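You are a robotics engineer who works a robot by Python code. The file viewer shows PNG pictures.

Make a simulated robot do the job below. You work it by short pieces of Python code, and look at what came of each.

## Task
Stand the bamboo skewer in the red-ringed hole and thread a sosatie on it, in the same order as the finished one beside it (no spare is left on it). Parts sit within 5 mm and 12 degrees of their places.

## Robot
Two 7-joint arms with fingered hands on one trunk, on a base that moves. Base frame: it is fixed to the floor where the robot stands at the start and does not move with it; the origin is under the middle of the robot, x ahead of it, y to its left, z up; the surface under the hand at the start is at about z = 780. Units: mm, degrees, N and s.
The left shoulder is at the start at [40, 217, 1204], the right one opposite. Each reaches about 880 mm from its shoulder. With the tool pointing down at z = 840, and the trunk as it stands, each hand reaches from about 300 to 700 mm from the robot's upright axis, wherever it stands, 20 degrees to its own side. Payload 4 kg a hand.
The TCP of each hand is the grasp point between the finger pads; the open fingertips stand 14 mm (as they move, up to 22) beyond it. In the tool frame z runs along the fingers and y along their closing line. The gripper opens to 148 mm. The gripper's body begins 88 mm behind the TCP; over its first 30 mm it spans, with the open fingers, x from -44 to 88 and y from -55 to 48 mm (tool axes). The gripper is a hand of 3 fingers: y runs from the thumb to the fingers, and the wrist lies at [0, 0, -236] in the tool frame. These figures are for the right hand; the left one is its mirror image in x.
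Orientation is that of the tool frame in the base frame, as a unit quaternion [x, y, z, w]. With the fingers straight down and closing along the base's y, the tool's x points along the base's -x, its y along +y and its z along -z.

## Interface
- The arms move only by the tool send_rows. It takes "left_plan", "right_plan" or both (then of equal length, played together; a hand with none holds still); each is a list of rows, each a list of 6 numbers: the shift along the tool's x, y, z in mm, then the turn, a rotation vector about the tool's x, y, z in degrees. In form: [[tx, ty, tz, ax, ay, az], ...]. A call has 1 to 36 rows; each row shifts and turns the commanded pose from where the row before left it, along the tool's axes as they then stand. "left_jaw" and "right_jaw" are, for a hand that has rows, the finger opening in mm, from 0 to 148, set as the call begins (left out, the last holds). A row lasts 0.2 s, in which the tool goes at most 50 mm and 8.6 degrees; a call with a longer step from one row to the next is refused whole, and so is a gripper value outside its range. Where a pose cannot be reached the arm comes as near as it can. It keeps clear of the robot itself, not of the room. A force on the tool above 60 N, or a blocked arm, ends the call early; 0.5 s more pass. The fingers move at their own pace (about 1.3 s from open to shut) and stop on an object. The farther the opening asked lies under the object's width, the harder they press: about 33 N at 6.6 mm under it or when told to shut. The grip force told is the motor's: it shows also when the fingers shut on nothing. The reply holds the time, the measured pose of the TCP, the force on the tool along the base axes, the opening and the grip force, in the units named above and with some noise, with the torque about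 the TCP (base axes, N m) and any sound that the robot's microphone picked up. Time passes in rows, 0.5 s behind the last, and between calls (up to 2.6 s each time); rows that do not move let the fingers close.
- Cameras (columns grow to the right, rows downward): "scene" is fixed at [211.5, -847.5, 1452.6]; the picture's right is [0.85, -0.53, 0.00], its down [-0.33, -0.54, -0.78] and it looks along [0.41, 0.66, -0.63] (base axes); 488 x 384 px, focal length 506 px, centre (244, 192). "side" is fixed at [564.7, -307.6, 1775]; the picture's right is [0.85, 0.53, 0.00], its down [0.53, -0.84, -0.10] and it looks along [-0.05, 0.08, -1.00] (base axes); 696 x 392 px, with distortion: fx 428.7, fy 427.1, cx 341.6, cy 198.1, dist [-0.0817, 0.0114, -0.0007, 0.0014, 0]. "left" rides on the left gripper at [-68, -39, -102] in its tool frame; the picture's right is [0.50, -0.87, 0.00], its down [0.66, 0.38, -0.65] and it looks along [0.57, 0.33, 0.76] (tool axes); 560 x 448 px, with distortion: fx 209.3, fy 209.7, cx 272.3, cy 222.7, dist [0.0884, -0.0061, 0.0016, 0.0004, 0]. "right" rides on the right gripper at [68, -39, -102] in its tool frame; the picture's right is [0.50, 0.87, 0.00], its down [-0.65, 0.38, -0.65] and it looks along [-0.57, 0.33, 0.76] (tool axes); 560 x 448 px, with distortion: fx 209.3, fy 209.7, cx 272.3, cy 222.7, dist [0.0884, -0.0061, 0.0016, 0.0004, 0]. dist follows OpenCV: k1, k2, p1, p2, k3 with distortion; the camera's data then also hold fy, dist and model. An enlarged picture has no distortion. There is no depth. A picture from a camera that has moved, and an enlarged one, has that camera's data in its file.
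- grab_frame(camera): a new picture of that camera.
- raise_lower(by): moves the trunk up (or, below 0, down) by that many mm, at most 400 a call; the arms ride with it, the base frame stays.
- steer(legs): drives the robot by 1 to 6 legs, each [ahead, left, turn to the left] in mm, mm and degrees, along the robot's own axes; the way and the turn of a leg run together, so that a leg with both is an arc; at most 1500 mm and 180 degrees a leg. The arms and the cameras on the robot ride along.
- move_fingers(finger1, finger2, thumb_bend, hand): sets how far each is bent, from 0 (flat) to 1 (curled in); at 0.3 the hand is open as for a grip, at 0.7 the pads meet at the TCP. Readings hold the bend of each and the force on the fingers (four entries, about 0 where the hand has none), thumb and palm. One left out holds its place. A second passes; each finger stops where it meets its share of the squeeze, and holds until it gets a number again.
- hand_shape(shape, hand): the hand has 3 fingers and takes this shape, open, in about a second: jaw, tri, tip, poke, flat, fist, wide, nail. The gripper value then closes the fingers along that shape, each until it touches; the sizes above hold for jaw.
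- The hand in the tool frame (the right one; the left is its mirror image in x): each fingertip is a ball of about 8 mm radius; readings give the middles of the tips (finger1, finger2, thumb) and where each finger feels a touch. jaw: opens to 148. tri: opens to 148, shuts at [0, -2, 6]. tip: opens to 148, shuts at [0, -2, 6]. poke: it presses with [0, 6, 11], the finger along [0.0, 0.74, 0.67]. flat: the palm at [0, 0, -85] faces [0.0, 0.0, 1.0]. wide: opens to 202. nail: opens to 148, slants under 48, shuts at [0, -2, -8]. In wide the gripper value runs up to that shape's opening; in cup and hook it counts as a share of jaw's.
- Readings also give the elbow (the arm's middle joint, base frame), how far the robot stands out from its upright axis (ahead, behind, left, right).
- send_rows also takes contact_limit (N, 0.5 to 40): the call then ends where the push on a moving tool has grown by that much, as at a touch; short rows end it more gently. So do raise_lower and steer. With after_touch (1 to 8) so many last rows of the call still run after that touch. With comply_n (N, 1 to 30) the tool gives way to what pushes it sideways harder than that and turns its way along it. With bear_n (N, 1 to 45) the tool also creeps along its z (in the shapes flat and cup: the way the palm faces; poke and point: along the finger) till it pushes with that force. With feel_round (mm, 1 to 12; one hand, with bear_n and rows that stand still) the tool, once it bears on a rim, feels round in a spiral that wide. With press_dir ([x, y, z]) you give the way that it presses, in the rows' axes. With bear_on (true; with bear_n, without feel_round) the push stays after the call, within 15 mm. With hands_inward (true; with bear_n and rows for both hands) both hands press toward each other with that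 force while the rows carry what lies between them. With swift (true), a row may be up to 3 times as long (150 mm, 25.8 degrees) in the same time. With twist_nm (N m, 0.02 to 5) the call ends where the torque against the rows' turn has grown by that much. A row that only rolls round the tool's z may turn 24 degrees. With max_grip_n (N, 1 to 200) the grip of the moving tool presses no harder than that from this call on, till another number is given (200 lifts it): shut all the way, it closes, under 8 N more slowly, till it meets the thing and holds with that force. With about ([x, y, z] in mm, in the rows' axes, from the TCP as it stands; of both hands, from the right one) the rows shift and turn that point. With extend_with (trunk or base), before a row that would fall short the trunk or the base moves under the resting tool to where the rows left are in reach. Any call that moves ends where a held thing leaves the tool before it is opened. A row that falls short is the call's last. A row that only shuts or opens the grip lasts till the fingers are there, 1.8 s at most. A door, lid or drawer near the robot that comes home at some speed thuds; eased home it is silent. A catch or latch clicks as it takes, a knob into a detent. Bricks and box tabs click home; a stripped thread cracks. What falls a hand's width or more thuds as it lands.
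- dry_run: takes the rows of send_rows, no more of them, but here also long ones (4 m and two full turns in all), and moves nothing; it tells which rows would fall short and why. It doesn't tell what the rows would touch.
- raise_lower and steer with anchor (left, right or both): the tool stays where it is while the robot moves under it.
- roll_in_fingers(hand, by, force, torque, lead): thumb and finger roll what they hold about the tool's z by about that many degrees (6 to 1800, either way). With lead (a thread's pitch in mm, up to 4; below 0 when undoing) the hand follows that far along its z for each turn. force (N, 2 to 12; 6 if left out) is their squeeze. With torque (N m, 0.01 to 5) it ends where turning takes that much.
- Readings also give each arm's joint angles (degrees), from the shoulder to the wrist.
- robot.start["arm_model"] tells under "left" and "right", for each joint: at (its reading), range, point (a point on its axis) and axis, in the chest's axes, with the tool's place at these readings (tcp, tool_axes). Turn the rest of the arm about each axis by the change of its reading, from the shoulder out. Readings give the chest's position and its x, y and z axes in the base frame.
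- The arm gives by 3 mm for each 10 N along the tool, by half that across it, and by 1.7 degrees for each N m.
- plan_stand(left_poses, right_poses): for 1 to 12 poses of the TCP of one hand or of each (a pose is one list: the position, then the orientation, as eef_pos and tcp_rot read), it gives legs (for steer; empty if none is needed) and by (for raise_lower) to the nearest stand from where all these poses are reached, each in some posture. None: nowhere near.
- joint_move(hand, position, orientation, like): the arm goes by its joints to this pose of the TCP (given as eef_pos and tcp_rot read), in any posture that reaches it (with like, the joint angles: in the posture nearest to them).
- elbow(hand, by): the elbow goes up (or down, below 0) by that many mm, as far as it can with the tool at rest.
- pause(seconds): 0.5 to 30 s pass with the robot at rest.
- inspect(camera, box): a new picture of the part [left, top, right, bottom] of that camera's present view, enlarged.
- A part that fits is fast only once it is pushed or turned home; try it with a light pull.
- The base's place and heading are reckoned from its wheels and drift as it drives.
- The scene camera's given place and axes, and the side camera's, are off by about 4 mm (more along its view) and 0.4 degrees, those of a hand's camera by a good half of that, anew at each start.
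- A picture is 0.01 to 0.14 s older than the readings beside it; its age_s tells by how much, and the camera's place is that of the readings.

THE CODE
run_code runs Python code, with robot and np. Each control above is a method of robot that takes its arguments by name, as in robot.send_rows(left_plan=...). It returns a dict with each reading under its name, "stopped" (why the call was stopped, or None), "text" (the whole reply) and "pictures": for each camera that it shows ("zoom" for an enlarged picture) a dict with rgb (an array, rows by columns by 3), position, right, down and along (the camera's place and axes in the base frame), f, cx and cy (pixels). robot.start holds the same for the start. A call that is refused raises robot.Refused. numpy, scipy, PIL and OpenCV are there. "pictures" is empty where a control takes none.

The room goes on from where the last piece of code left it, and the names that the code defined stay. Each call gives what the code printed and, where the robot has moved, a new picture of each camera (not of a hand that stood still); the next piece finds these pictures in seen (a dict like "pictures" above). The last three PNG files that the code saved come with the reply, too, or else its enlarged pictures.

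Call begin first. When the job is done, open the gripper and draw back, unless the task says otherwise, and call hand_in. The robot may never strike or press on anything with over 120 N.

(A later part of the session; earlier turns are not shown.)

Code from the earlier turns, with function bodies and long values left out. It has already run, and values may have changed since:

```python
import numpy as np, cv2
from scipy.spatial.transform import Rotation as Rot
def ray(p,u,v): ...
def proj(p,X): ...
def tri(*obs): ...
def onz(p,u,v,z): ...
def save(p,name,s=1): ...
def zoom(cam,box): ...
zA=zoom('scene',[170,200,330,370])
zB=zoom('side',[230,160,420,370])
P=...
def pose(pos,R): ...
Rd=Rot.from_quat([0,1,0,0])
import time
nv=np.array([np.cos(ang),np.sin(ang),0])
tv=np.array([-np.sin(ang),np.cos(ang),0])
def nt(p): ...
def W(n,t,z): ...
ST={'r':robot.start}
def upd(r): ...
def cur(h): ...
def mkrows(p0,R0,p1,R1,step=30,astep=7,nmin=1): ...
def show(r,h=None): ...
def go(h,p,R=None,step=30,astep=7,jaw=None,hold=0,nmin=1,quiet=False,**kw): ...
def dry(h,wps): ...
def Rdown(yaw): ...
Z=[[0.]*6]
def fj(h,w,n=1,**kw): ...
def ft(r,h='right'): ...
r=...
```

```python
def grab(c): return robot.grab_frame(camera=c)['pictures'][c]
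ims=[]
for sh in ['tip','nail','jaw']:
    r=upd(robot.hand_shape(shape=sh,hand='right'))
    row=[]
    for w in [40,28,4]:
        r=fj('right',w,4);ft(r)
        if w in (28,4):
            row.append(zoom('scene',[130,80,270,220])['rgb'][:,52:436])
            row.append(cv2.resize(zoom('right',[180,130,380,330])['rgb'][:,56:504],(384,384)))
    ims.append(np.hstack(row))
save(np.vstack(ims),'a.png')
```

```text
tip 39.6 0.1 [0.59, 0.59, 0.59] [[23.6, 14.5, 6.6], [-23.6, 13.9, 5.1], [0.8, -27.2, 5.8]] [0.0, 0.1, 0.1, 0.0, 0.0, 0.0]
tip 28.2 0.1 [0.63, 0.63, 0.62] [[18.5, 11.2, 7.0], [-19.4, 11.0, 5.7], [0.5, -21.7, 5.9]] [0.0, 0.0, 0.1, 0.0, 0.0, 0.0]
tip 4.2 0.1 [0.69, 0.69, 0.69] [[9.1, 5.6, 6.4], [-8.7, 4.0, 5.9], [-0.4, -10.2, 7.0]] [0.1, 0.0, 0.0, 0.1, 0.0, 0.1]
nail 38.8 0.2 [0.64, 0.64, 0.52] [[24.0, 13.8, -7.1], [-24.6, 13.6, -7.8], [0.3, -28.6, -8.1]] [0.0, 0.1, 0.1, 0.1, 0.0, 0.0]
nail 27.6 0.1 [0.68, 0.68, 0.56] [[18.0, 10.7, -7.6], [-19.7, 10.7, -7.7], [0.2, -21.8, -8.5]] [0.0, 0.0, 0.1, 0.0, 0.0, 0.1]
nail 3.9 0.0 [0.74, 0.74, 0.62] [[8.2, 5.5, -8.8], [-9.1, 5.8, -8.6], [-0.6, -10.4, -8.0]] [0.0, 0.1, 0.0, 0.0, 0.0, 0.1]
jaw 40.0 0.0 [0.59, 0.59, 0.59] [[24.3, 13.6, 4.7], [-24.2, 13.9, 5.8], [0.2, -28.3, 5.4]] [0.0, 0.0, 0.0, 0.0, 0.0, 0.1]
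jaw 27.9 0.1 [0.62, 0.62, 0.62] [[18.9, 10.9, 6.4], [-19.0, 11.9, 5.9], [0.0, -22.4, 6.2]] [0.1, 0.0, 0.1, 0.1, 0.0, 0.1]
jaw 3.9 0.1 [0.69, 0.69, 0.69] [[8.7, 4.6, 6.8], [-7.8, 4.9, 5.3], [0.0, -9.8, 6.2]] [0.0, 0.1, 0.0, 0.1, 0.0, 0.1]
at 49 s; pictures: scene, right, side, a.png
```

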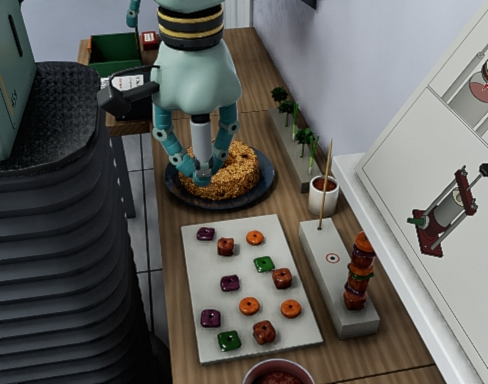

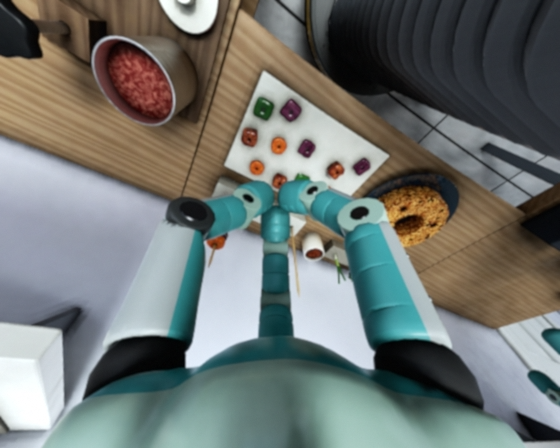

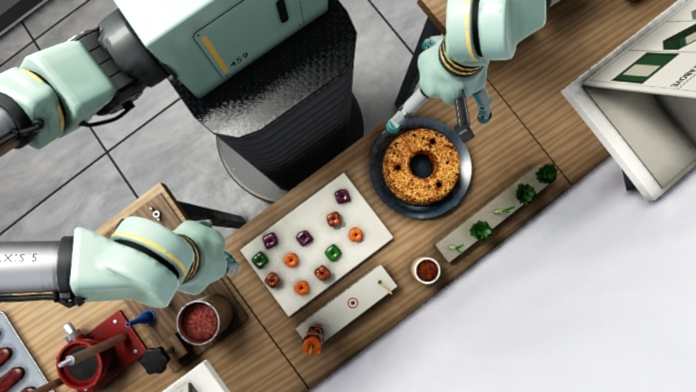

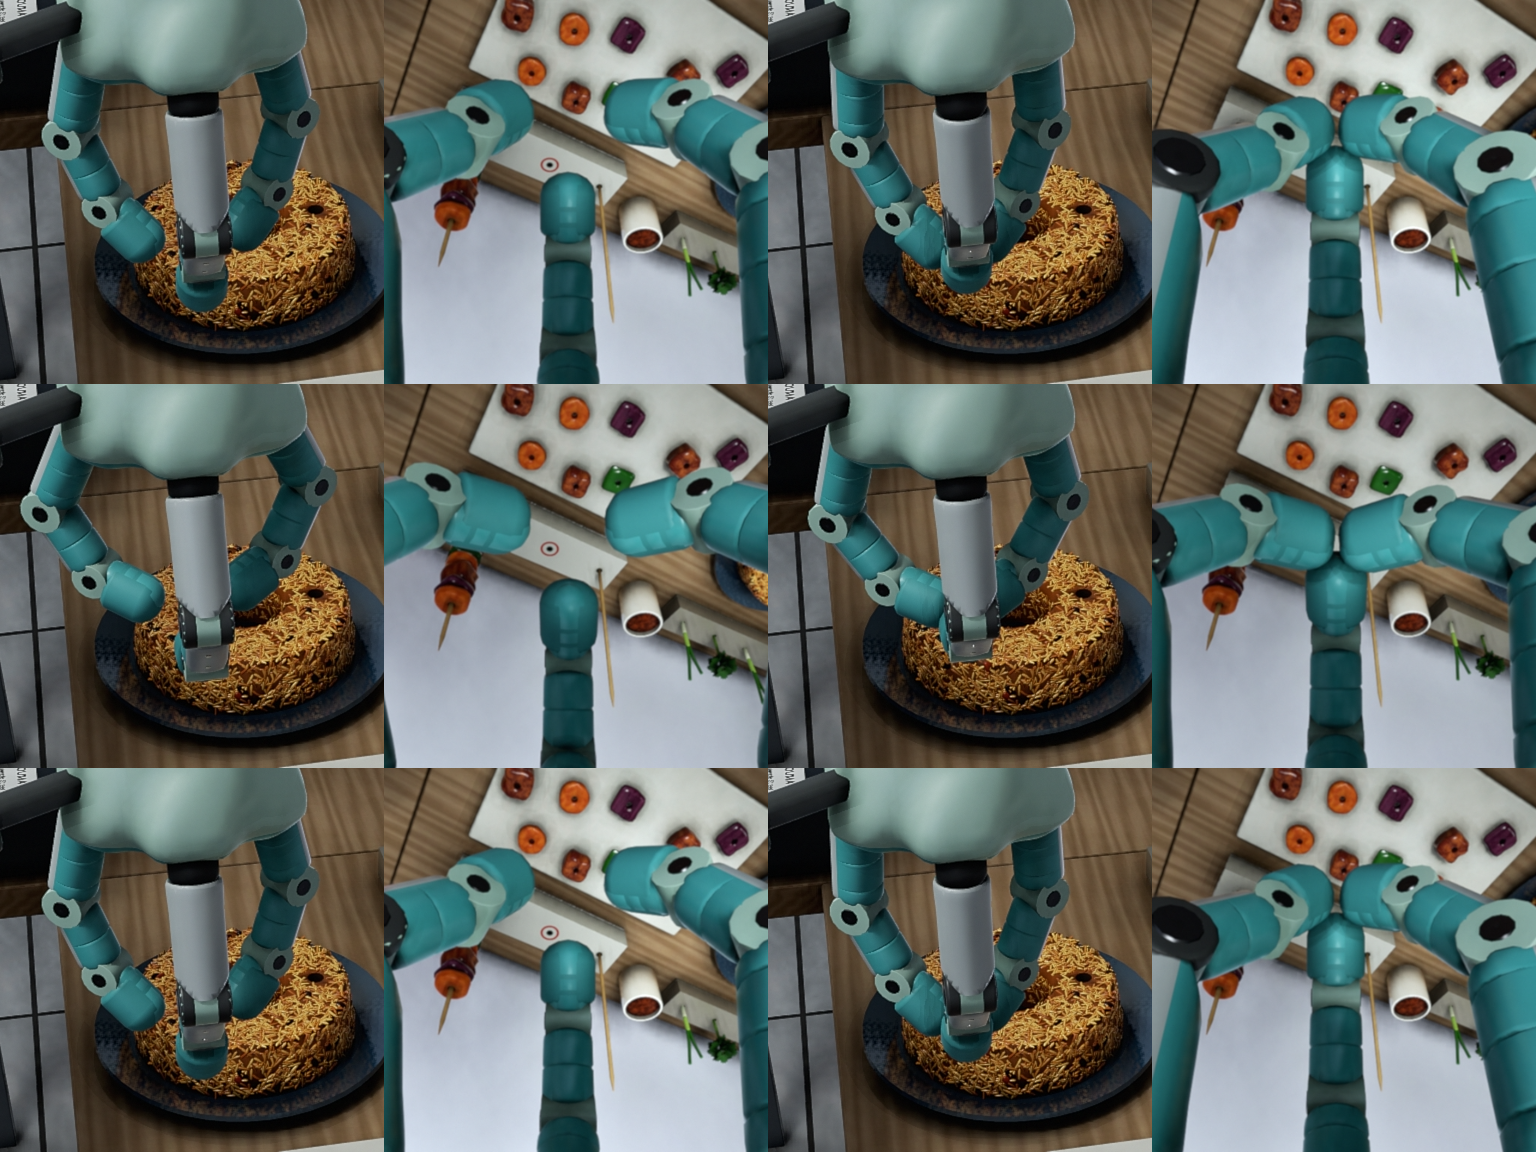

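```python
F={k:tri((zA,*a),(zB,*b))[0] for k,(a,b) in P.items()}
F['red']=np.array([660.6,-412.1,812.6]);F['tip']=np.array([690.1,-340.3,1009.8]);F['sh']=np.array([687.6,-341.6,812.6])
for k in F: print(k,nt(F[k]))
r=go('right',W(590,-170,980),Rdown(0),jaw=148,hold=3)
def zat(cam,X,half=37,p=None):
    if p is None: p=grab(cam)
    u,v=proj(p,X)[0]; H,Wd=p['rgb'].shape[:2]; hw=half*Wd/H
    u=np.clip(u,hw,Wd-hw);v=np.clip(v,half,H-half)
    return zoom(cam,[u-hw,v-half,u+hw,v+half])
p=grab('right')
tiles=[]
for k in F:
    z=zat('right',F[k],p=p);u,v=proj(z,F[k])[0]
    im=z['rgb'].copy();cv2.drawMarker(im,(int(u),int(v)),(0,255,255),cv2.MARKER_CROSS,8,1)
    c=cv2.getRectSubPix(im,(240,240),(float(u),float(v)));cv2.putText(c,k,(5,20),0,0.7,(255,255,0),2);tiles.append(c)
tiles.append(tiles[0]*0)
save(np.vstack([np.hstack(tiles[i:i+5]) for i in (0,5,10)]),'a.png')
z=zat('right',[623.8,-506.4,900],80,p);save(z,'b.png',2)
```

```text
o1 [559.5 -18.  798.1]
m1 [590.1 -65.  810.5]
a1 [648.  -45.8 797.6]
p1 [ 651.2 -111.6  794.6]
m2 [ 672.9 -157.5  808.6]
o2 [ 585.5 -145.7  798.7]
a2 [ 608.4 -199.1  796.4]
a3 [ 673.5 -216.9  798.1]
o3 [ 543.7 -212.3  797.8]
m3 [ 620.5 -258.6  810.5]
p2 [ 566.4 -256.6  794.8]
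red [ 765.7 -141.3  812.6]
tip [ 766.8  -63.7 1009.8]
sh [765.  -65.8 812.6]
right ntz [ 589.7 -170.7  979.5] z-ax [  -0.2    0.2 -100. ] F [-0.1 -0.3 -0.5] w 147.5 g 0.0 elb [ 519.3 -398.7 1360.9] stop None
at 51 s; pictures: scene, right, side, a.png, b.png
```

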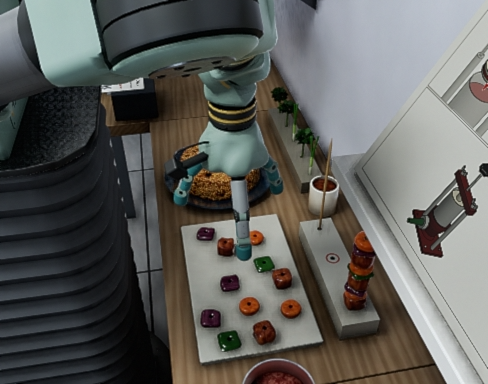

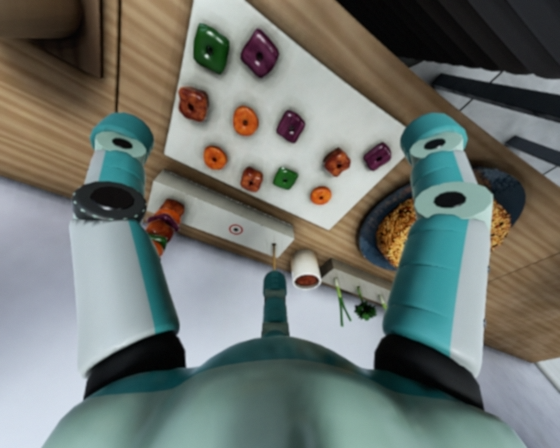

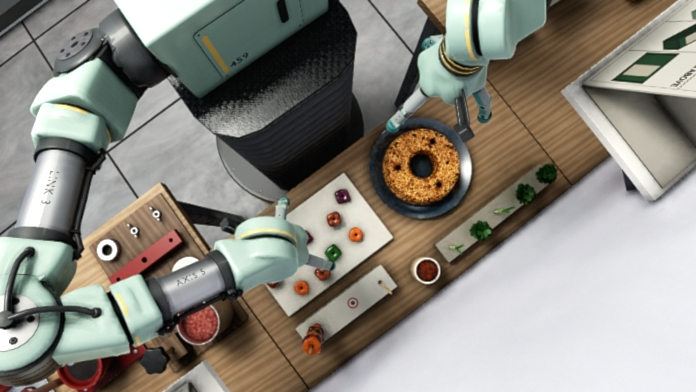

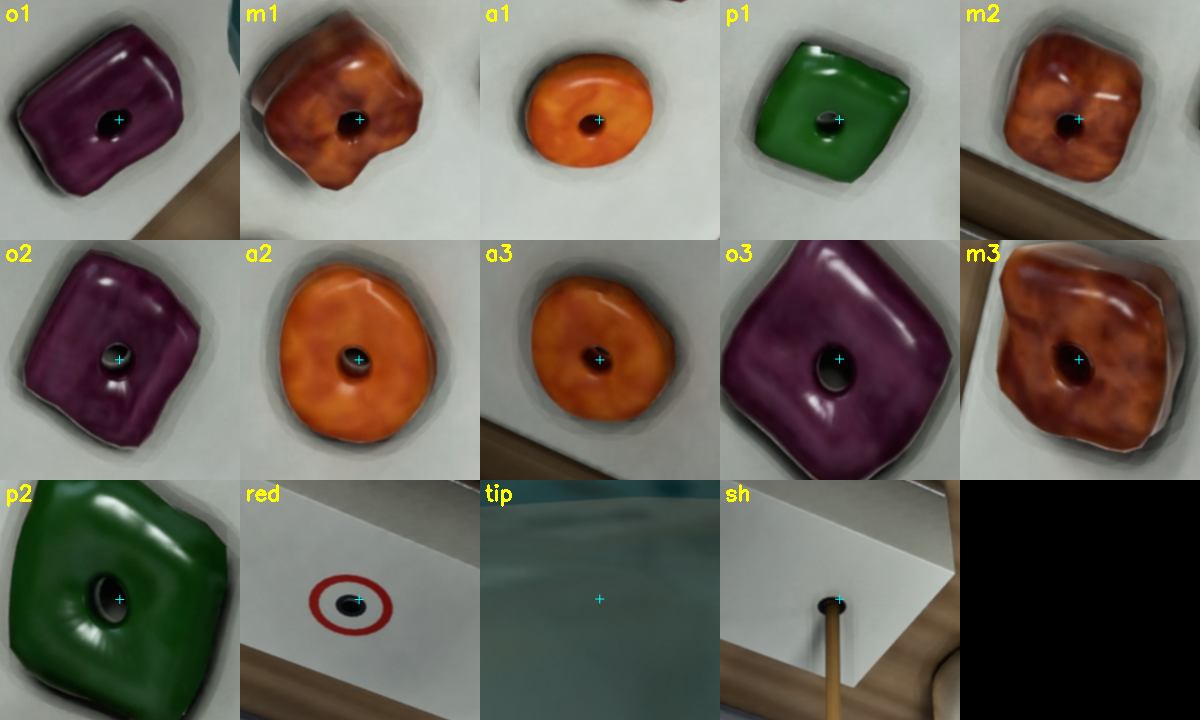

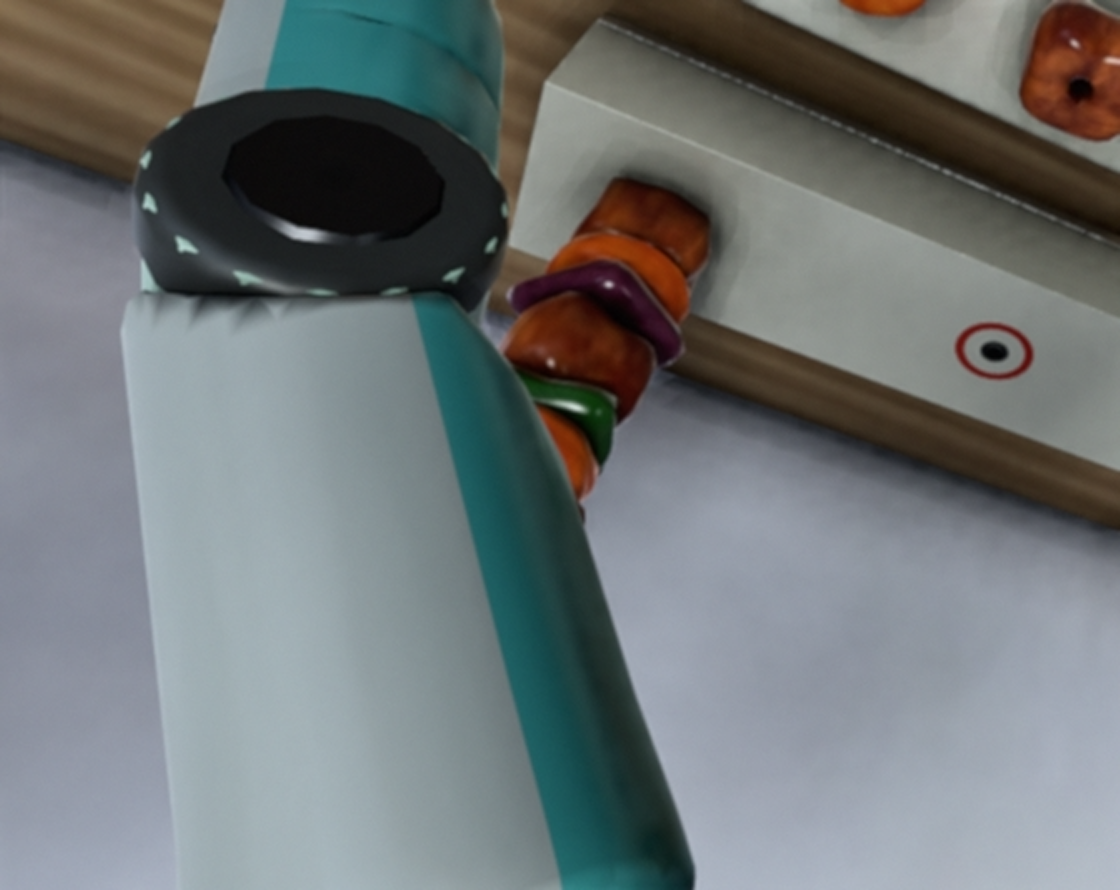

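```python
def detect(z,k,X,rad=7.0):
    im=z['rgb'].astype(np.float32);u,v=proj(z,X)[0]
    o=np.array(z['position']);dep=(X-o)@z['along'];s=z['f']/dep
    H,Wd=im.shape[:2]
    if not(40<u<Wd-40 and 40<v<H-40): return None
    im=cv2.GaussianBlur(im,(0,0),1.0)
    R,G,B=im[...,0],im[...,1],im[...,2]
    yy,xx=np.mgrid[:H,:Wd];d=np.hypot(xx+.5-u,yy+.5-v)/s
    if k=='red':
        m=((R-G)>45)&(d<22)&(G<110)
        n,lab,st,ce=cv2.connectedComponentsWithStats(m.astype(np.uint8))
        if n<2: return None
        i=1+np.argmax(st[1:,4]);pts=np.argwhere(lab==i)[:,::-1].astype(np.float32)
        if len(pts)<100: return None
        hull=cv2.convexHull(pts);M=cv2.moments(hull)
        return M['m10']/M['m00']+.5,M['m01']/M['m00']+.5
    ch={'a':R-B,'m':R-B*0.8,'o':R-G,'p':G-(R+B)/2}[k[0]]
    ring=(d>4.5)&(d<9);med=np.median(ch[ring])
    if med<12: return None
    m=(ch<med*{'a':0.62,'m':0.42,'o':0.45,'p':0.5}[k[0]])&(d<rad)
    if k[0] in 'op': m&=~((R+G+B)>420)
    n,lab,st,ce=cv2.connectedComponentsWithStats(m.astype(np.uint8))
    if n<2: return None
    sc_=[st[i,4]/(1+(np.hypot(*(ce[i]-[u,v]))/s/3)**2) for i in range(1,n)]
    i=1+int(np.argmax(sc_));a=st[i,4]/s**2
    if a<6 or a>60: return None
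    pts=np.argwhere(lab==i)[:,::-1].astype(np.float32);M=cv2.moments(cv2.convexHull(pts))
    return M['m10']/M['m00']+.5,M['m01']/M['m00']+.5
def tile(z,X,uv=None,label='',sz=160,mm=None):
    u,v=proj(z,X)[0];im=z['rgb'].copy()
    if uv is not None: cv2.drawMarker(im,(int(uv[0]),int(uv[1])),(0,255,255),cv2.MARKER_CROSS,10,1)
    c=cv2.getRectSubPix(im,(sz,sz),(float(u),float(v)));cv2.putText(c,label,(3,14),0,0.5,(255,255,0),1);return c
def grid(tiles,n):
    tiles=list(tiles)
    while len(tiles)%n: tiles.append(tiles[0]*0)
    return np.vstack([np.hstack(tiles[i:i+n]) for i in range(0,len(tiles),n)])
OBS=[]
keys=['o1','m1','a1','p1','m2','o2','a2','a3','o3','m3','p2','red']
def collect(h,keys,vid):
    upd(robot.pause(seconds=0.5))
    p=grab(h);tl=[];pos,R=cur(h)
    for k in keys:
        u,v=proj(p,F[k])[0]
        if not(10<u<550 and 10<v<335) or (F[k]-p['position'])@p['along']<20: tl.append(np.zeros((120,120,3),np.uint8));continue
        z=zat(h,F[k],p=p);uv=detect(z,k,F[k])
        tl.append(tile(z,F[k],uv,k,120))
        if uv is not None: OBS.append(dict(h=h,k=k,vid=vid,uv=uv,cam={a:b for a,b in z.items() if a!='rgb'},pos=pos,R=R))
    return tl
T=[]
t0=time.time()
T+=collect('right',keys,0)
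for i,(n_,t_,z_,yaw) in enumerate([(610,-170,900,0),(630,-110,880,-35),(560,-120,890,-20),(600,-190,890,50),(620,-110,900,100)]):
    r=go('right',W(n_,t_,z_),Rdown(yaw))
    T+=collect('right',keys,i+1)
print(time.time()-t0)
save(grid(T,12),'a.png')
```

```text
right ntz [ 601.2 -171.7  930.6] z-ax [  -0.4    0.1 -100. ] F [ 0.6 -0.1 -0.1] w 147.5 g 0.1 elb [ 535.3 -403.2 1314.2] stop None
right ntz [ 602.2 -171.3  929.8] z-ax [   0.4   -0.1 -100. ] F [ 0.5 -0.4  1. ] w 147.5 g 0.0 elb [ 535.3 -403.2 1314.2] stop None
right ntz [ 600.3 -169.6  929.9] z-ax [   0.5    0.7 -100. ] F [-0.1 -0.8  0.5] w 147.5 g 0.0 elb [ 538.2 -402.1 1314.7] stop None
right ntz [ 598.3 -181.3  912.8] z-ax [  -0.3    0.7 -100. ] F [ 0.4  0.4 -0.1] w 147.5 g 0.1 elb [ 540.8 -401.8 1314.6] stop None
right ntz [ 600.5 -179.2  913.9] z-ax [   0.3    1.2 -100. ] F [-0.3 -1.5 -0.2] w 147.5 g 0.1 elb [ 535.1 -398.9 1312.8] stop None
65.51802253723145
at 58 s; pictures: scene, right, side, a.png
```

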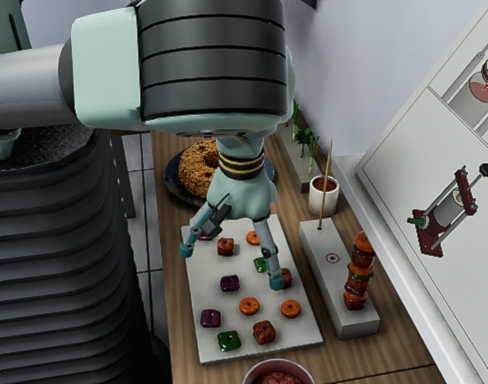

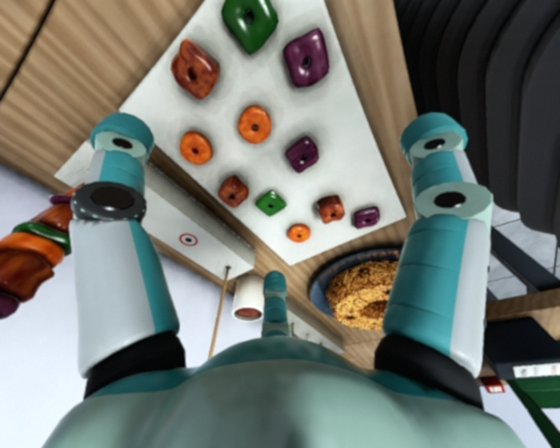

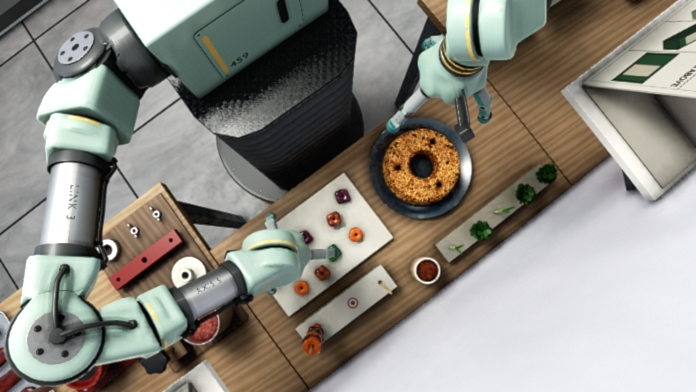

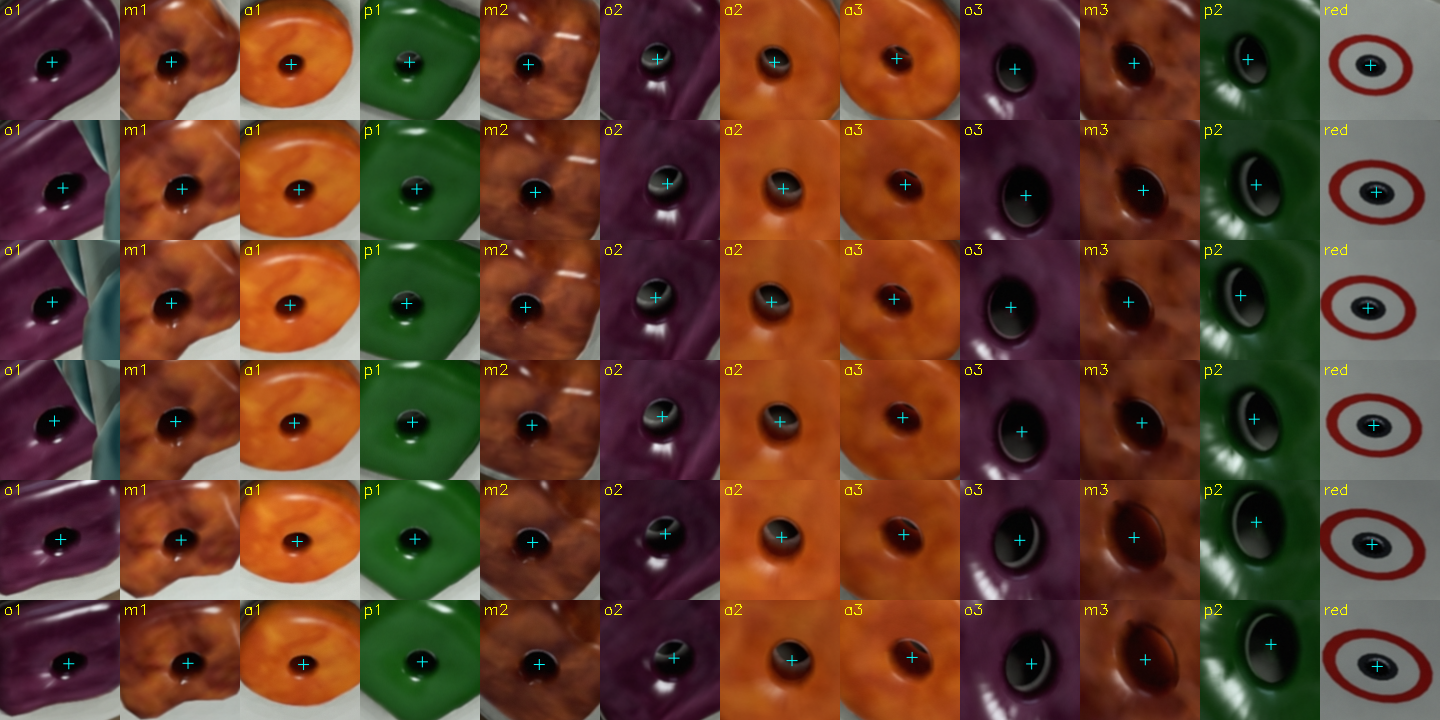

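```python
print(r['text'])
print(ST['r']['text'])
dry('right',[(W(600,-180,850),cur('right')[1])])
```

```text
time: 57.1
left_eef_pos: [567.3, -39.8, 1121.8]
left_tcp_rot: [0.188, 0.982, -0.001, -0.001]
left_force: [-0.1, -0.1, -0.4]
left_moment: [0.0, -0.02, -0.02]
left_gripper_width: 148.2
left_grasp_force: 0.1
left_shape: jaw
left_bend: [0.3, 0.3, 0.3]
left_finger forces: [0.0, 0.0, 0.1, 0.0, 0.1, 0.0]
left_fingertips: [[-70.8, 40.1, 6.0], [71.5, 41.0, 6.2], [-0.5, -82.5, 5.4]]
left_joint angles: [107.2, 43.1, -76.8, 130.1, -107.9, 125.0, -43.0]
left_elbow: [642.0, 222.9, 1295.9]
right_eef_pos: [493.0, -386.8, 913.9]
right_tcp_rot: [-0.028, 1.0, 0.005, 0.004]
right_force: [-0.8, -1.3, -0.2]
right_moment: [0.02, 0.0, -0.02]
right_gripper_width: 147.5
right_grasp_force: 0.1
right_shape: jaw
right_bend: [0.3, 0.3, 0.3]
right_finger forces: [0.0, 0.0, 0.0, 0.1, 0.1, 0.0]
right_fingertips: [[71.1, 41.3, 6.0], [-70.6, 41.3, 6.0], [-0.2, -82.0, 6.4]]
right_joint angles: [-66.1, 146.7, 45.4, 124.7, -106.9, 62.0, 132.0]
right_elbow: [351.7, -567.3, 1312.8]
right hand out of reach, approached as far as the arm can: row 1 (row 1: joint 1, 2 at its end (1 is at the shoulder); short by 5.0 mm and 3.0 degrees)
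right joints allow a turn about the tool's z of: [40.0, -300.0]
trunk travel left (down, up): [-376.0, 130.0]
robot x, y, heading: [192.7, -75.2, -21.9]
stands out: [459.0, 276.0, 515.0, 477.0]
chest position: [192.7, -77.0, 1204.3]
chest axes: [[0.9287, -0.3709, -0.0041], [0.3709, 0.9287, -0.0001], [0.0039, -0.0014, 1.0]]
time: 57.6
left_eef_pos: [567.3, -39.8, 1121.7]
left_tcp_rot: [0.188, 0.982, -0.001, -0.001]
left_force: [0.3, -0.1, -0.2]
left_mean force: [-0.15, 0.14, 0.55]
left_moment: [-0.02, 0.0, -0.03]
left_gripper_width: 148.2
left_grasp_force: 0.2
left_shape: jaw
left_bend: [0.3, 0.3, 0.3]
left_finger forces: [0.0, 0.1, 0.0, 0.1, 0.1, 0.0]
left_fingertips: [[-70.8, 40.1, 6.0], [71.5, 41.0, 6.2], [-0.5, -82.5, 5.4]]
left_joint angles: [107.2, 43.1, -76.8, 130.1, -107.9, 125.0, -42.9]
left_elbow: [642.0, 222.9, 1295.9]
right_eef_pos: [493.0, -386.8, 913.8]
right_tcp_rot: [-0.026, 1.0, 0.005, 0.003]
right_force: [-0.1, 0.8, -0.3]
right_mean force: [0.25, -0.18, -0.35]
right_moment: [-0.02, -0.02, 0.01]
right_gripper_width: 147.5
right_grasp_force: 0.0
right_shape: jaw
right_bend: [0.3, 0.3, 0.3]
right_finger forces: [0.0, 0.0, 0.0, 0.0, 0.0, 0.1]
right_fingertips: [[71.1, 41.3, 6.0], [-70.6, 41.3, 6.0], [-0.2, -82.0, 6.4]]
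right_joint angles: [-66.1, 146.7, 45.4, 124.7, -106.8, 62.1, 132.0]
right_elbow: [355.5, -571.2, 1316.2]
trunk travel left (down, up): [-376.0, 130.0]
robot x, y, heading: [192.7, -75.2, -21.9]
stands out: [459.0, 276.0, 515.0, 477.0]
chest position: [192.7, -77.0, 1204.3]
chest axes: [[0.9287, -0.3709, -0.0042], [0.3709, 0.9287, -0.0001], [0.0039, -0.0015, 1.0]]
right hand would fall short: row 1 (row 1: joint 1, 2 at its end (1 is at the shoulder); short by 62.0 mm and 0.0 degrees; another posture of the arm reaches the last pose; with extend_with the robot looks for a place from which the rows are in reach)
right fingertips at the last pose, as now bent (base frame): [[419.0, -350.0, 843.0], [561.0, -342.0, 844.0], [496.0, -469.0, 843.0]]
at 58 s; pictures: scene, side
```

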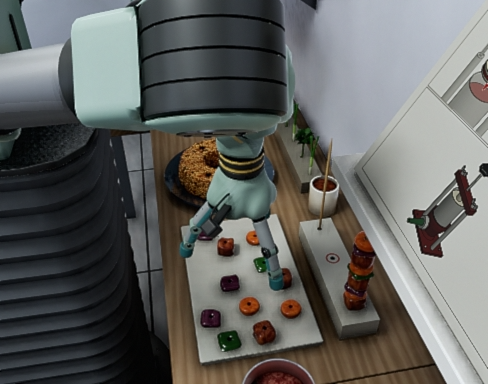

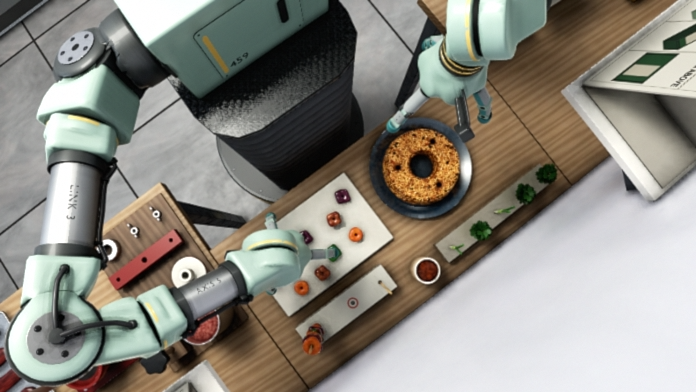

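```python
AM=robot.start['arm_model']
def fk(h,q,world=True):
    m=AM[h];pts=[np.array(p,float) for p in m['point']];ax=[np.array(a,float)/np.linalg.norm(a) for a in m['axis']]
    R=Rot.identity();t=np.zeros(3);out=[]
    for i in range(7):
        out.append(R.apply(pts[i])+t)
        Ri=Rot.from_rotvec(ax[i]*np.radians(q[i]-m['at'][i]));ti=pts[i]-Ri.apply(pts[i])
        t=R.apply(ti)+t;R=R*Ri
    out.append(R.apply(m['tcp'])+t)
    Rt=R*Rot.from_matrix(np.array(m['tool_axes']).T)
    out=np.array(out)
    if world:
        r=ST['r'];C=Rot.from_matrix(np.array(r['chest axes']).T)
        out=C.apply(out)+r['chest position'];Rt=C*Rt
    return out,Rt
for h in ['left','right']:
    o,Rt=fk(h,ST['r'][h+'_joint angles']);print(h,o[-1],ST['r'][h+'_eef_pos'],o[3],ST['r'][h+'_elbow'],np.degrees((Rt.inv()*cur(h)[1]).magnitude()))
from scipy.optimize import least_squares
def ik(h,p,R,q0,wq=0.02):
    rg=np.array(AM[h]['range'])
    def f(q):
        o,Rt=fk(h,q);return np.r_[o[-1]-p,np.degrees((Rt.inv()*R).as_rotvec())*3,(q-q0)*wq]
    s=least_squares(f,np.clip(q0,rg[:,0]+1,rg[:,1]-1),bounds=(rg[:,0],rg[:,1]))
    return s.x,np.linalg.norm(s.fun[:6])
rng=np.random.default_rng(0)
for tgt in [W(600,-170,790),W(765,-141,1030)]:
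    print('target',nt(tgt))
    for i in range(14):
        q0=np.array([rng.uniform(40,130),rng.uniform(10,60),rng.choice([-1,1])*rng.uniform(40,120),90,rng.uniform(-140,140),rng.uniform(-120,120),rng.uniform(-100,100)])
        q,e=ik('right',tgt,Rdown(0),q0)
        if e<1: print(q,'elbow',nt(fk('right',q)[0][3]))
```

```text
left [ 565.   -36.3 1122.8] [567.3, -39.8, 1121.7] [ 644.1  224.3 1295.4] [642.0, 222.9, 1295.9] 0.21120921102097803
right [ 490.6 -384.5  914.9] [493.0, -386.8, 913.8] [ 355.8 -569.2 1314.9] [355.5, -571.2, 1316.2] 0.1948419902089969
target [ 600. -170.  790.]
[  75.1   38.9 -106.1  114.9   92.9  -86.1   15.9] elbow [ 531.1 -423.7 1120.1]
[ 101.4   21.6 -147.   114.9   86.2  -44.1   16.3] elbow [ 585.  -336.5 1249.4]
[  94.9   29.  -135.3  114.9   88.7  -57.8   15.5] elbow [ 571.4 -375.7 1212.5]
[  92.8   30.8 -131.9  114.9   89.3  -61.6   15.5] elbow [ 567.  -384.7 1201.3]
[ 100.7   22.7 -145.5  114.9   86.6  -46.    16.1] elbow [ 583.5 -342.4 1244.9]
[  46.8   37.6  -67.3  114.9 -164.   120.7  116.6] elbow [ 472.3 -417.7 1004.7]
target [ 765. -141. 1030.]
[ 101.5   25.6  -98.6   80.8  134.8 -106.7   -2.1] elbow [ 577.5 -348.1 1269.4]
[  80.7   22.3  -61.3   80.8 -164.   148.5   82.8] elbow [ 587.2 -331.  1163.8]
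[  93.8   25.9  -85.1   80.8  133.1 -119.6    5.6] elbow [ 582.1 -349.3 1230.9]
[  93.4   25.8  -84.3   80.8  133.  -120.4    6.1] elbow [ 582.4 -349.1 1228.6]
at 58 s; pictures: none, as the robot has not moved
```

```python
def show(r,h=None):
    for hh in ([h] if h else ['left','right']):
        R=Rot.from_quat(r[hh+'_tcp_rot'])
        print(hh,'ntz',nt(r[hh+'_eef_pos']),'z-ax',np.round(nt(R.apply([0,0,1]))*100,1),'F',nt(r[hh+'_force']),'w',r[hh+'_gripper_width'],'g',r[hh+'_grasp_force'],'elb',nt(r[hh+'_elbow']),'q',np.round(r[hh+'_joint angles']).astype(int),'stop',r['stopped'])
    for l in r['text'].split('\n'):
        key=l.split(':')[0]
        if key not in r and 'joints allow' not in l: print('  !!',l)
        elif 'sound' in l or 'touch' in l: print('  >>',l)
r=go('right',W(560,-220,1120),Rdown(0),jaw=40)
r=upd(robot.steer(legs=[[-55,65,0]]));show(r);print(nt(list(r['robot x, y, heading'][:2])+[0]))
q0=np.array(r['right_joint angles'])
for tgt in [W(540,-200,1130),W(600,-200,1150)]:
  for qi in ([95,29,-135,115,89,-58,15],[100,50,-100,115,100,-100,15]):
    q1,e=ik('right',tgt,Rdown(0),np.array(qi,float));print('q1',q1,e)
    for s in np.linspace(0,1,7):
        o,Rt=fk('right',q0+(q1-q0)*s);print('  ',nt(o[3]),nt(o[5]),nt(o[-1]))
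```

```text
right ntz [ 560.  -220.6 1120.4] z-ax [  -0.3    0.7 -100. ] F [ 0.6 -0.5 -0.4] w 38.8 g 0.0 elb [ 416.3 -453.5 1422.1] q [-36 136  52 127 -83  87 129] stop None
left ntz [ 490.5  236.7 1120.8] z-ax [  -0.2   -0.  -100. ] F [-0.  -0.4  0. ] w 148.2 g 0.1 elb [ 463.   509.3 1297.8] q [ 107   43  -77  130 -108  125  -43] stop None
right ntz [ 506.9 -156.4 1118.3] z-ax [  -0.4    0.1 -100. ] F [ 0.5 -0.  -0.1] w 39.0 g 0.2 elb [ 361.4 -386.3 1423. ] q [-36 136  52 127 -83  87 129] stop None
[145.5  63.6   0. ]
q1 [ 141.9   48.8 -128.2  117.8  149.4  -96.2   -6. ] 0.014304792672940355
   [ 364.1 -388.1 1422.1] [ 502.5 -154.4 1356.6] [ 502.4 -154.5 1121. ]
   [ 234.5 -456.5 1402.7] [ 461.3 -294.5 1382.9] [ 510.9 -145.2 1207.6]
   [ 171.3 -501.3 1312.3] [ 425.3 -388.8 1342.8] [ 574.6 -207.3 1326.3]
   [ 201.3 -516.6 1223.3] [ 448.5 -401.2 1283.6] [ 654.3 -293.9 1324.3]
   [ 289.3 -502.7 1204. ] [ 506.6 -340.2 1270.4] [ 712.3 -236.9 1219.9]
   [ 363.  -464.9 1274.3] [ 542.7 -253.5 1307.2] [ 658.9 -152.8 1128.8]
   [ 359.8 -411.  1397.8] [ 540.  -199.9 1365.6] [ 540. -200. 1130.]
q1 [ 124.    54.1 -103.   117.8  152.5 -115.5   10.4] 0.009897359706541896
   [ 364.1 -388.1 1422.1] [ 502.5 -154.4 1356.6] [ 502.4 -154.5 1121. ]
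   [ 244.8 -452.3 1406.4] [ 465.  -281.5 1387.1] [ 519.9 -129.2 1215.9]
   [ 178.2 -496.5 1327.6] [ 427.3 -374.7 1361.7] [ 588.  -202.7 1350.8]
   [ 190.5 -515.8 1239.3] [ 436.4 -403.8 1310.5] [ 656.5 -329.  1348.8]
   [ 264.  -509.  1198.4] [ 486.  -365.2 1288.3] [ 704.5 -304.8 1224.1]
   [ 347.8 -478.9 1233.9] [ 530.4 -283.4 1314.4] [ 651.4 -200.7 1129.9]
   [ 386.1 -430.9 1333.2] [ 540.  -199.9 1365.6] [ 540. -200. 1130.]
q1 [ 136.6   43.5 -125.   102.8  152.6 -101.3  -11.6] 0.01795479630729394
   [ 364.1 -388.1 1422.1] [ 502.5 -154.4 1356.6] [ 502.4 -154.5 1121. ]
   [ 236.8 -459.4 1397.5] [ 469.1 -304.6 1385.2] [ 528.1 -150.9 1216.8]
   [ 178.4 -504.2 1303.2] [ 438.7 -410.  1341.5] [ 603.6 -241.7 1338. ]
   [ 214.7 -516.2 1212.7] [ 472.2 -427.4 1275.1] [ 691.  -349.  1313.7]
   [ 309.5 -496.  1194.6] [ 546.  -362.5 1260.3] [ 758.3 -283.8 1195. ]
   [ 389.6 -449.6 1268.8] [ 596.3 -265.5 1306.7] [ 711.2 -178.4 1120.4]
   [ 391.8 -385.8 1398.6] [ 600.  -199.9 1385.6] [ 600. -200. 1150.]
q1 [ 121.8   48.1 -102.2  102.8  153.6 -119.6    4.2] 0.01329830008806474
   [ 364.1 -388.1 1422.1] [ 502.5 -154.4 1356.6] [ 502.4 -154.5 1121. ]
   [ 245.1 -455.9 1400.8] [ 471.9 -293.  1390.4] [ 537.3 -137.2 1226.1]
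   [ 183.2 -500.5 1316. ] [ 439.2 -398.  1361.4] [ 614.2 -240.3 1365.1]
   [ 204.3 -516.4 1225.2] [ 459.1 -432.2 1303. ] [ 686.8 -386.4 1342.3]
   [ 287.1 -502.8 1187.7] [ 525.2 -389.1 1279.8] [ 745.  -350.5 1204.1]
   [ 376.7 -463.3 1231.7] [ 584.2 -296.1 1315.6] [ 702.1 -223.8 1124.8]
   [ 414.8 -404.3 1340.6] [ 600.  -199.9 1385.6] [ 600. -200. 1150.]
at 62 s; pictures: scene, right, left, side
```

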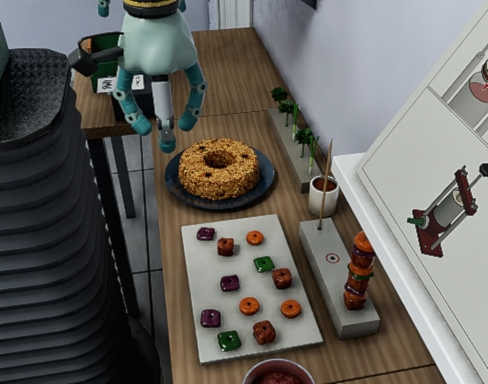

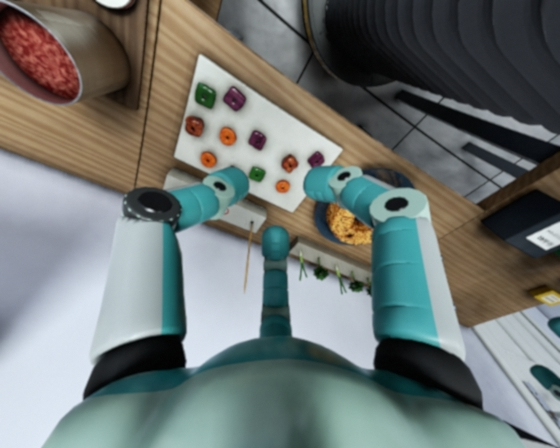

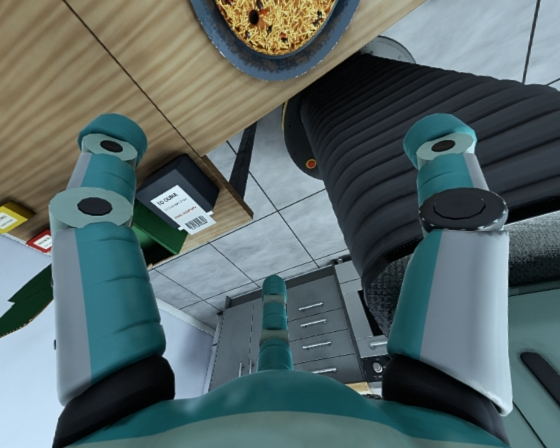

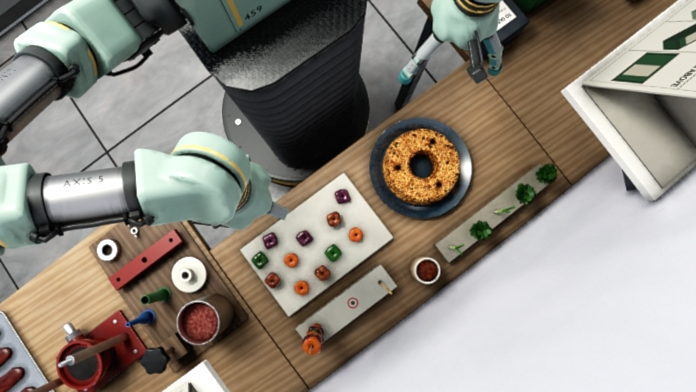

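```python
print('cabinet foot',nt(onz(seen['left'],270,305,0)))
r=upd(robot.steer(legs=[[-170,0,0]]));show(r,'right')
q0=np.array(r['right_joint angles'])
tgt=W(370,-180,1080)
q1,e=ik('right',tgt,Rdown(0),np.array([115,45,-120,120,130,-90,0.]));print(q1,e)
for s in np.linspace(0,1,7):
    o,Rt=fk('right',q0+(q1-q0)*s);print('  ',nt(o[3]),nt(o[5]),nt(o[-1]))
try:
    r=upd(robot.joint_move(hand='right',position=list(map(float,tgt)),orientation=list(map(float,Rdown(0).as_quat())),like=list(map(float,q1))));show(r)
except robot.Refused as e: print('refused',e)
```

```text
cabinet foot [-1430.8  1377.5     0. ]
right ntz [ 334.1 -156.5 1117.9] z-ax [  -0.2   -0.  -100. ] F [-0.  -0.4  0. ] w 39.0 g 0.1 elb [ 191.  -387.8 1421.9] q [-36 136  51 127 -83  87 129] stop None
[ 128.6   50.  -118.6  121.8  140.6  -95.7    2.4] 0.0022385698942730165
   [ 192.2 -386.8 1421.8] [ 330.7 -153.2 1355.7] [ 330.6 -153.6 1120.1]
   [  70.1 -454.2 1402.2] [ 292.4 -286.9 1376.5] [ 337.1 -140.6 1197.3]
   [   6.6 -498.9 1316.8] [ 257.3 -377.3 1337. ] [ 400.6 -192.5 1308. ]
   [  28.  -515.5 1226.4] [ 273.8 -392.  1275.7] [ 477.5 -278.3 1308.5]
   [ 110.4 -503.4 1192.5] [ 326.  -335.6 1251.1] [ 532.5 -234.2 1200.1]
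   [ 194.7 -467.1 1241.6] [ 364.4 -247.4 1273.1] [ 482.6 -143.8 1097.6]
   [ 221.8 -413.7 1353.3] [ 370.  -179.9 1315.6] [ 370. -180. 1080.]
left ntz [ 315.9  237.3 1122.4] z-ax [  -0.2   -0.2 -100. ] F [ 0.3 -0.7 -0.2] w 148.2 g 0.1 elb [ 289.   507.4 1294.4] q [ 107   43  -76  130 -108  126  -44] stop None
right ntz [ 371.3 -180.3 1079.1] z-ax [  -0.2    0.2 -100. ] F [ 1.3  0.3 -0.9] w 39.0 g 0.1 elb [ 219.6 -415.9 1345.8] q [ 128   50 -117  122  141  -97    4] stop None
at 70 s; pictures: scene, right, left, side
```

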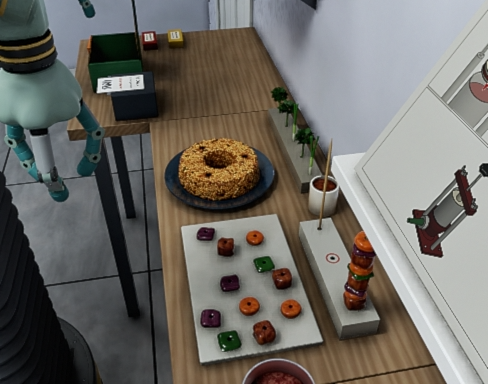

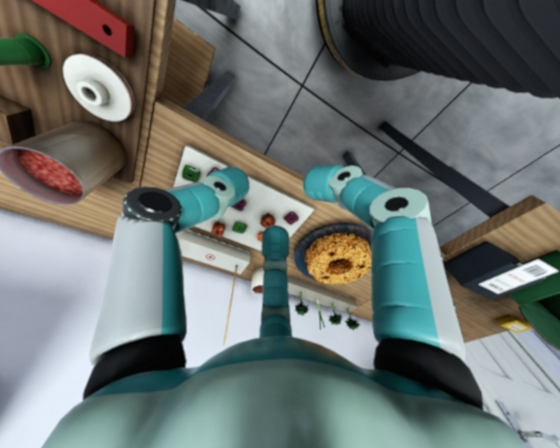

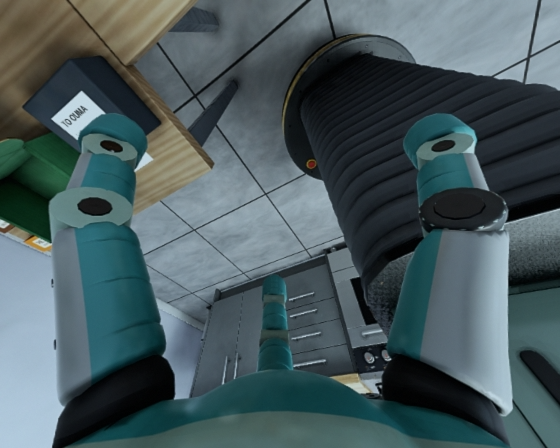

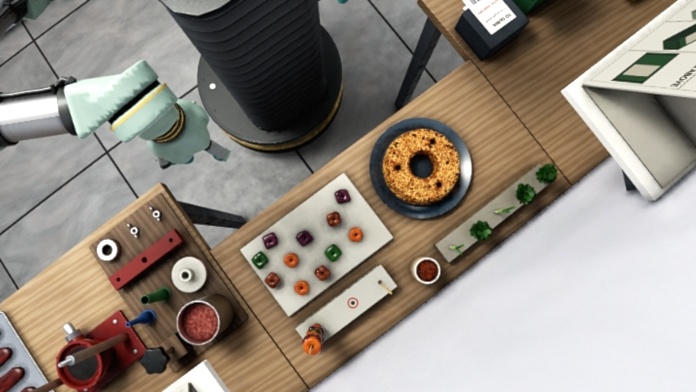

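```python
def Rlook(h,az,pitch,roll=0):
    a=np.radians(az);pt=np.radians(pitch)
    zt=np.cos(pt)*(np.cos(a)*nv+np.sin(a)*tv)-np.sin(pt)*np.array([0,0,1.])
    up=np.sin(pt)*(np.cos(a)*nv+np.sin(a)*tv)+np.cos(pt)*np.array([0,0,1.])
    c=np.array([(-1 if h=='left' else 1)*68,-39,0.]);c/=np.linalg.norm(c)
    A=np.stack([c,np.cross([0,0,1],c),[0,0,1]],1);B=np.stack([up,np.cross(zt,up),zt],1)
    return Rot.from_matrix(B@A.T)*Rot.from_euler('z',roll,degrees=True)
nb=nt(list(ST['r']['robot x, y, heading'][:2])+[0]);print(nb)
off=160-nb[0]
q0=np.array(ST['r']['left_joint angles'])
for roll in [0,-90,90,180]:
    Rl=Rlook('left',-60,10,roll)
    q,e=ik('left',W(650-off,58,1020),Rl,q0);print(roll,q,e,nt(fk('left',q)[0][3]),np.degrees((cur('left')[1].inv()*Rl).magnitude()))
Rl=Rlook('left',-60,10,0)
dry('left',[(W(650-off,80,1050),Rl)])
```

```text
[-28.   66.1   0. ]
0 [  39.8   39.7  -53.9  124.5 -145.7   34.4  -54.3] 0.0277412811029016 [220.  497.1 986.9] 84.51513327491602
-90 [  20.8   17.3  -20.5  124.5 -141.    67.8   -6.7] 0.022942464078481835 [167.1 381.2 884.5] 96.7693656417586
90 [  53.1   44.8  -72.2  124.6 -164.    25.4 -114.9] 0.035862418844281464 [ 245.7  519.1 1042.7] 135.01346999169712
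180 [  16.7   -8.5    2.5  124.5 -157.8  103.4   50.2] 0.023290691524579167 [147.8 229.5 866.2] 157.03287305861633
every row is in reach
left fingertips at the last pose, as now bent (base frame): [[532.0, -98.0, 1088.0], [459.0, -87.0, 967.0], [391.0, -119.0, 1088.0]]
at 70 s; pictures: scene, side
```

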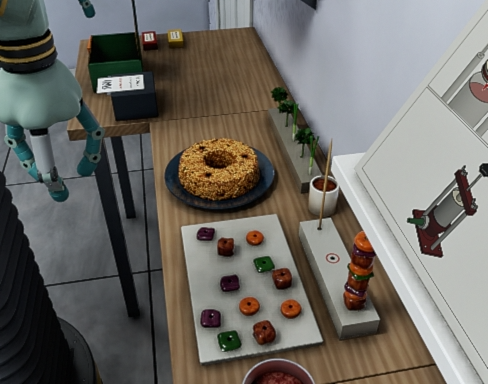

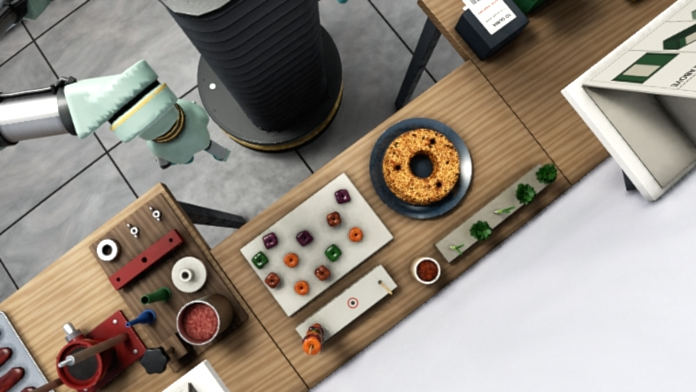

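```python
r=go('left',W(650-off,100,1060),Rl,astep=6)
print('box top',nt(tri((seen['scene'],157,72),(seen['side'],527,20))[0]))
```

```text
left ntz [ 461.1   97.7 1059.4] z-ax [ 49.2 -85.3 -17.6] F [ 0.   1.1 -0.8] w 148.2 g 0.0 elb [ 218.6  541.8 1051.4] q [  49   50  -59  129 -142   29  -45] stop None
box top [493.2 565.5 851.3]
at 75 s; pictures: scene, left, side
```

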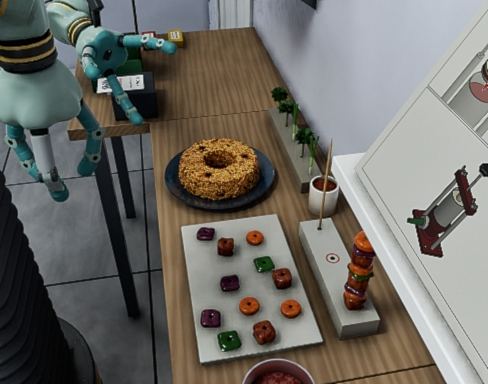

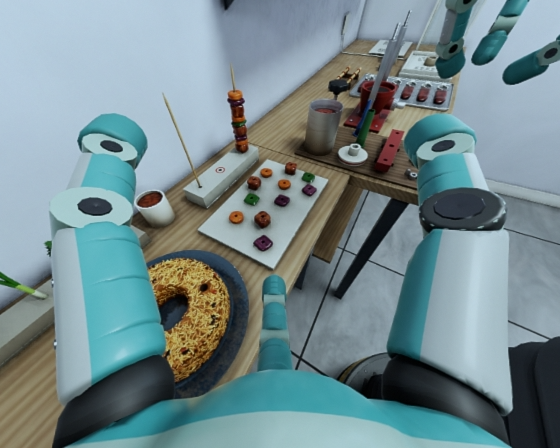

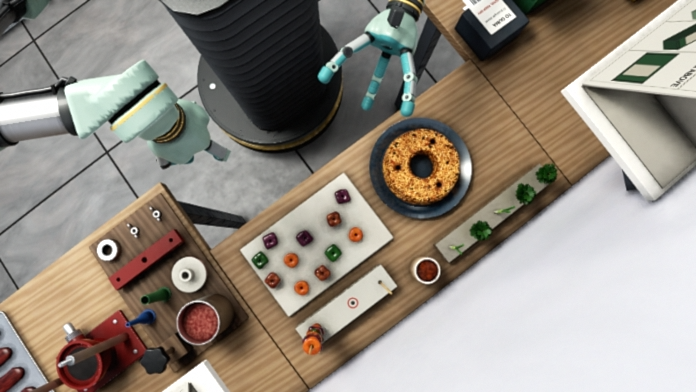

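```python
r=upd(robot.steer(legs=[[185,0,0]]));show(r);print(nt(list(r['robot x, y, heading'][:2])+[0]))
r=go('left',W(640,75,1010),Rl)
p=grab('left')
z=zat('left',[623.8,-506.4,910],62,p);save(z,'a.png',2);zfin=z
z=zat('left',[688,-341,910],95,p);save(z,'b.png',2);zsk=z
```

```text
left ntz [ 647.8   98.2 1059.1] z-ax [ 49.2 -85.3 -17.6] F [ 0.6  0.2 -0.4] w 148.2 g 0.2 elb [ 406.1  544.5 1049.9] q [  49   50  -59  129 -142   29  -45] stop None
right ntz [ 557.  -180.6 1080.5] z-ax [  -0.     0.2 -100. ] F [ 0.1 -0.1 -0.3] w 39.0 g 0.1 elb [ 410.4 -418.1 1351.4] q [ 128   50 -117  122  141  -97    4] stop None
[159.4  64.7   0. ]
left ntz [ 640.5   74.6 1009. ] z-ax [ 49.3 -85.2 -17.7] F [-0.2  0.1 -0.3] w 148.2 g 0.1 elb [ 395.1  522.3 1009.3] q [  41   45  -59  126 -149   28  -46] stop None
at 78 s; pictures: scene, right, left, side, a.png, b.png
```

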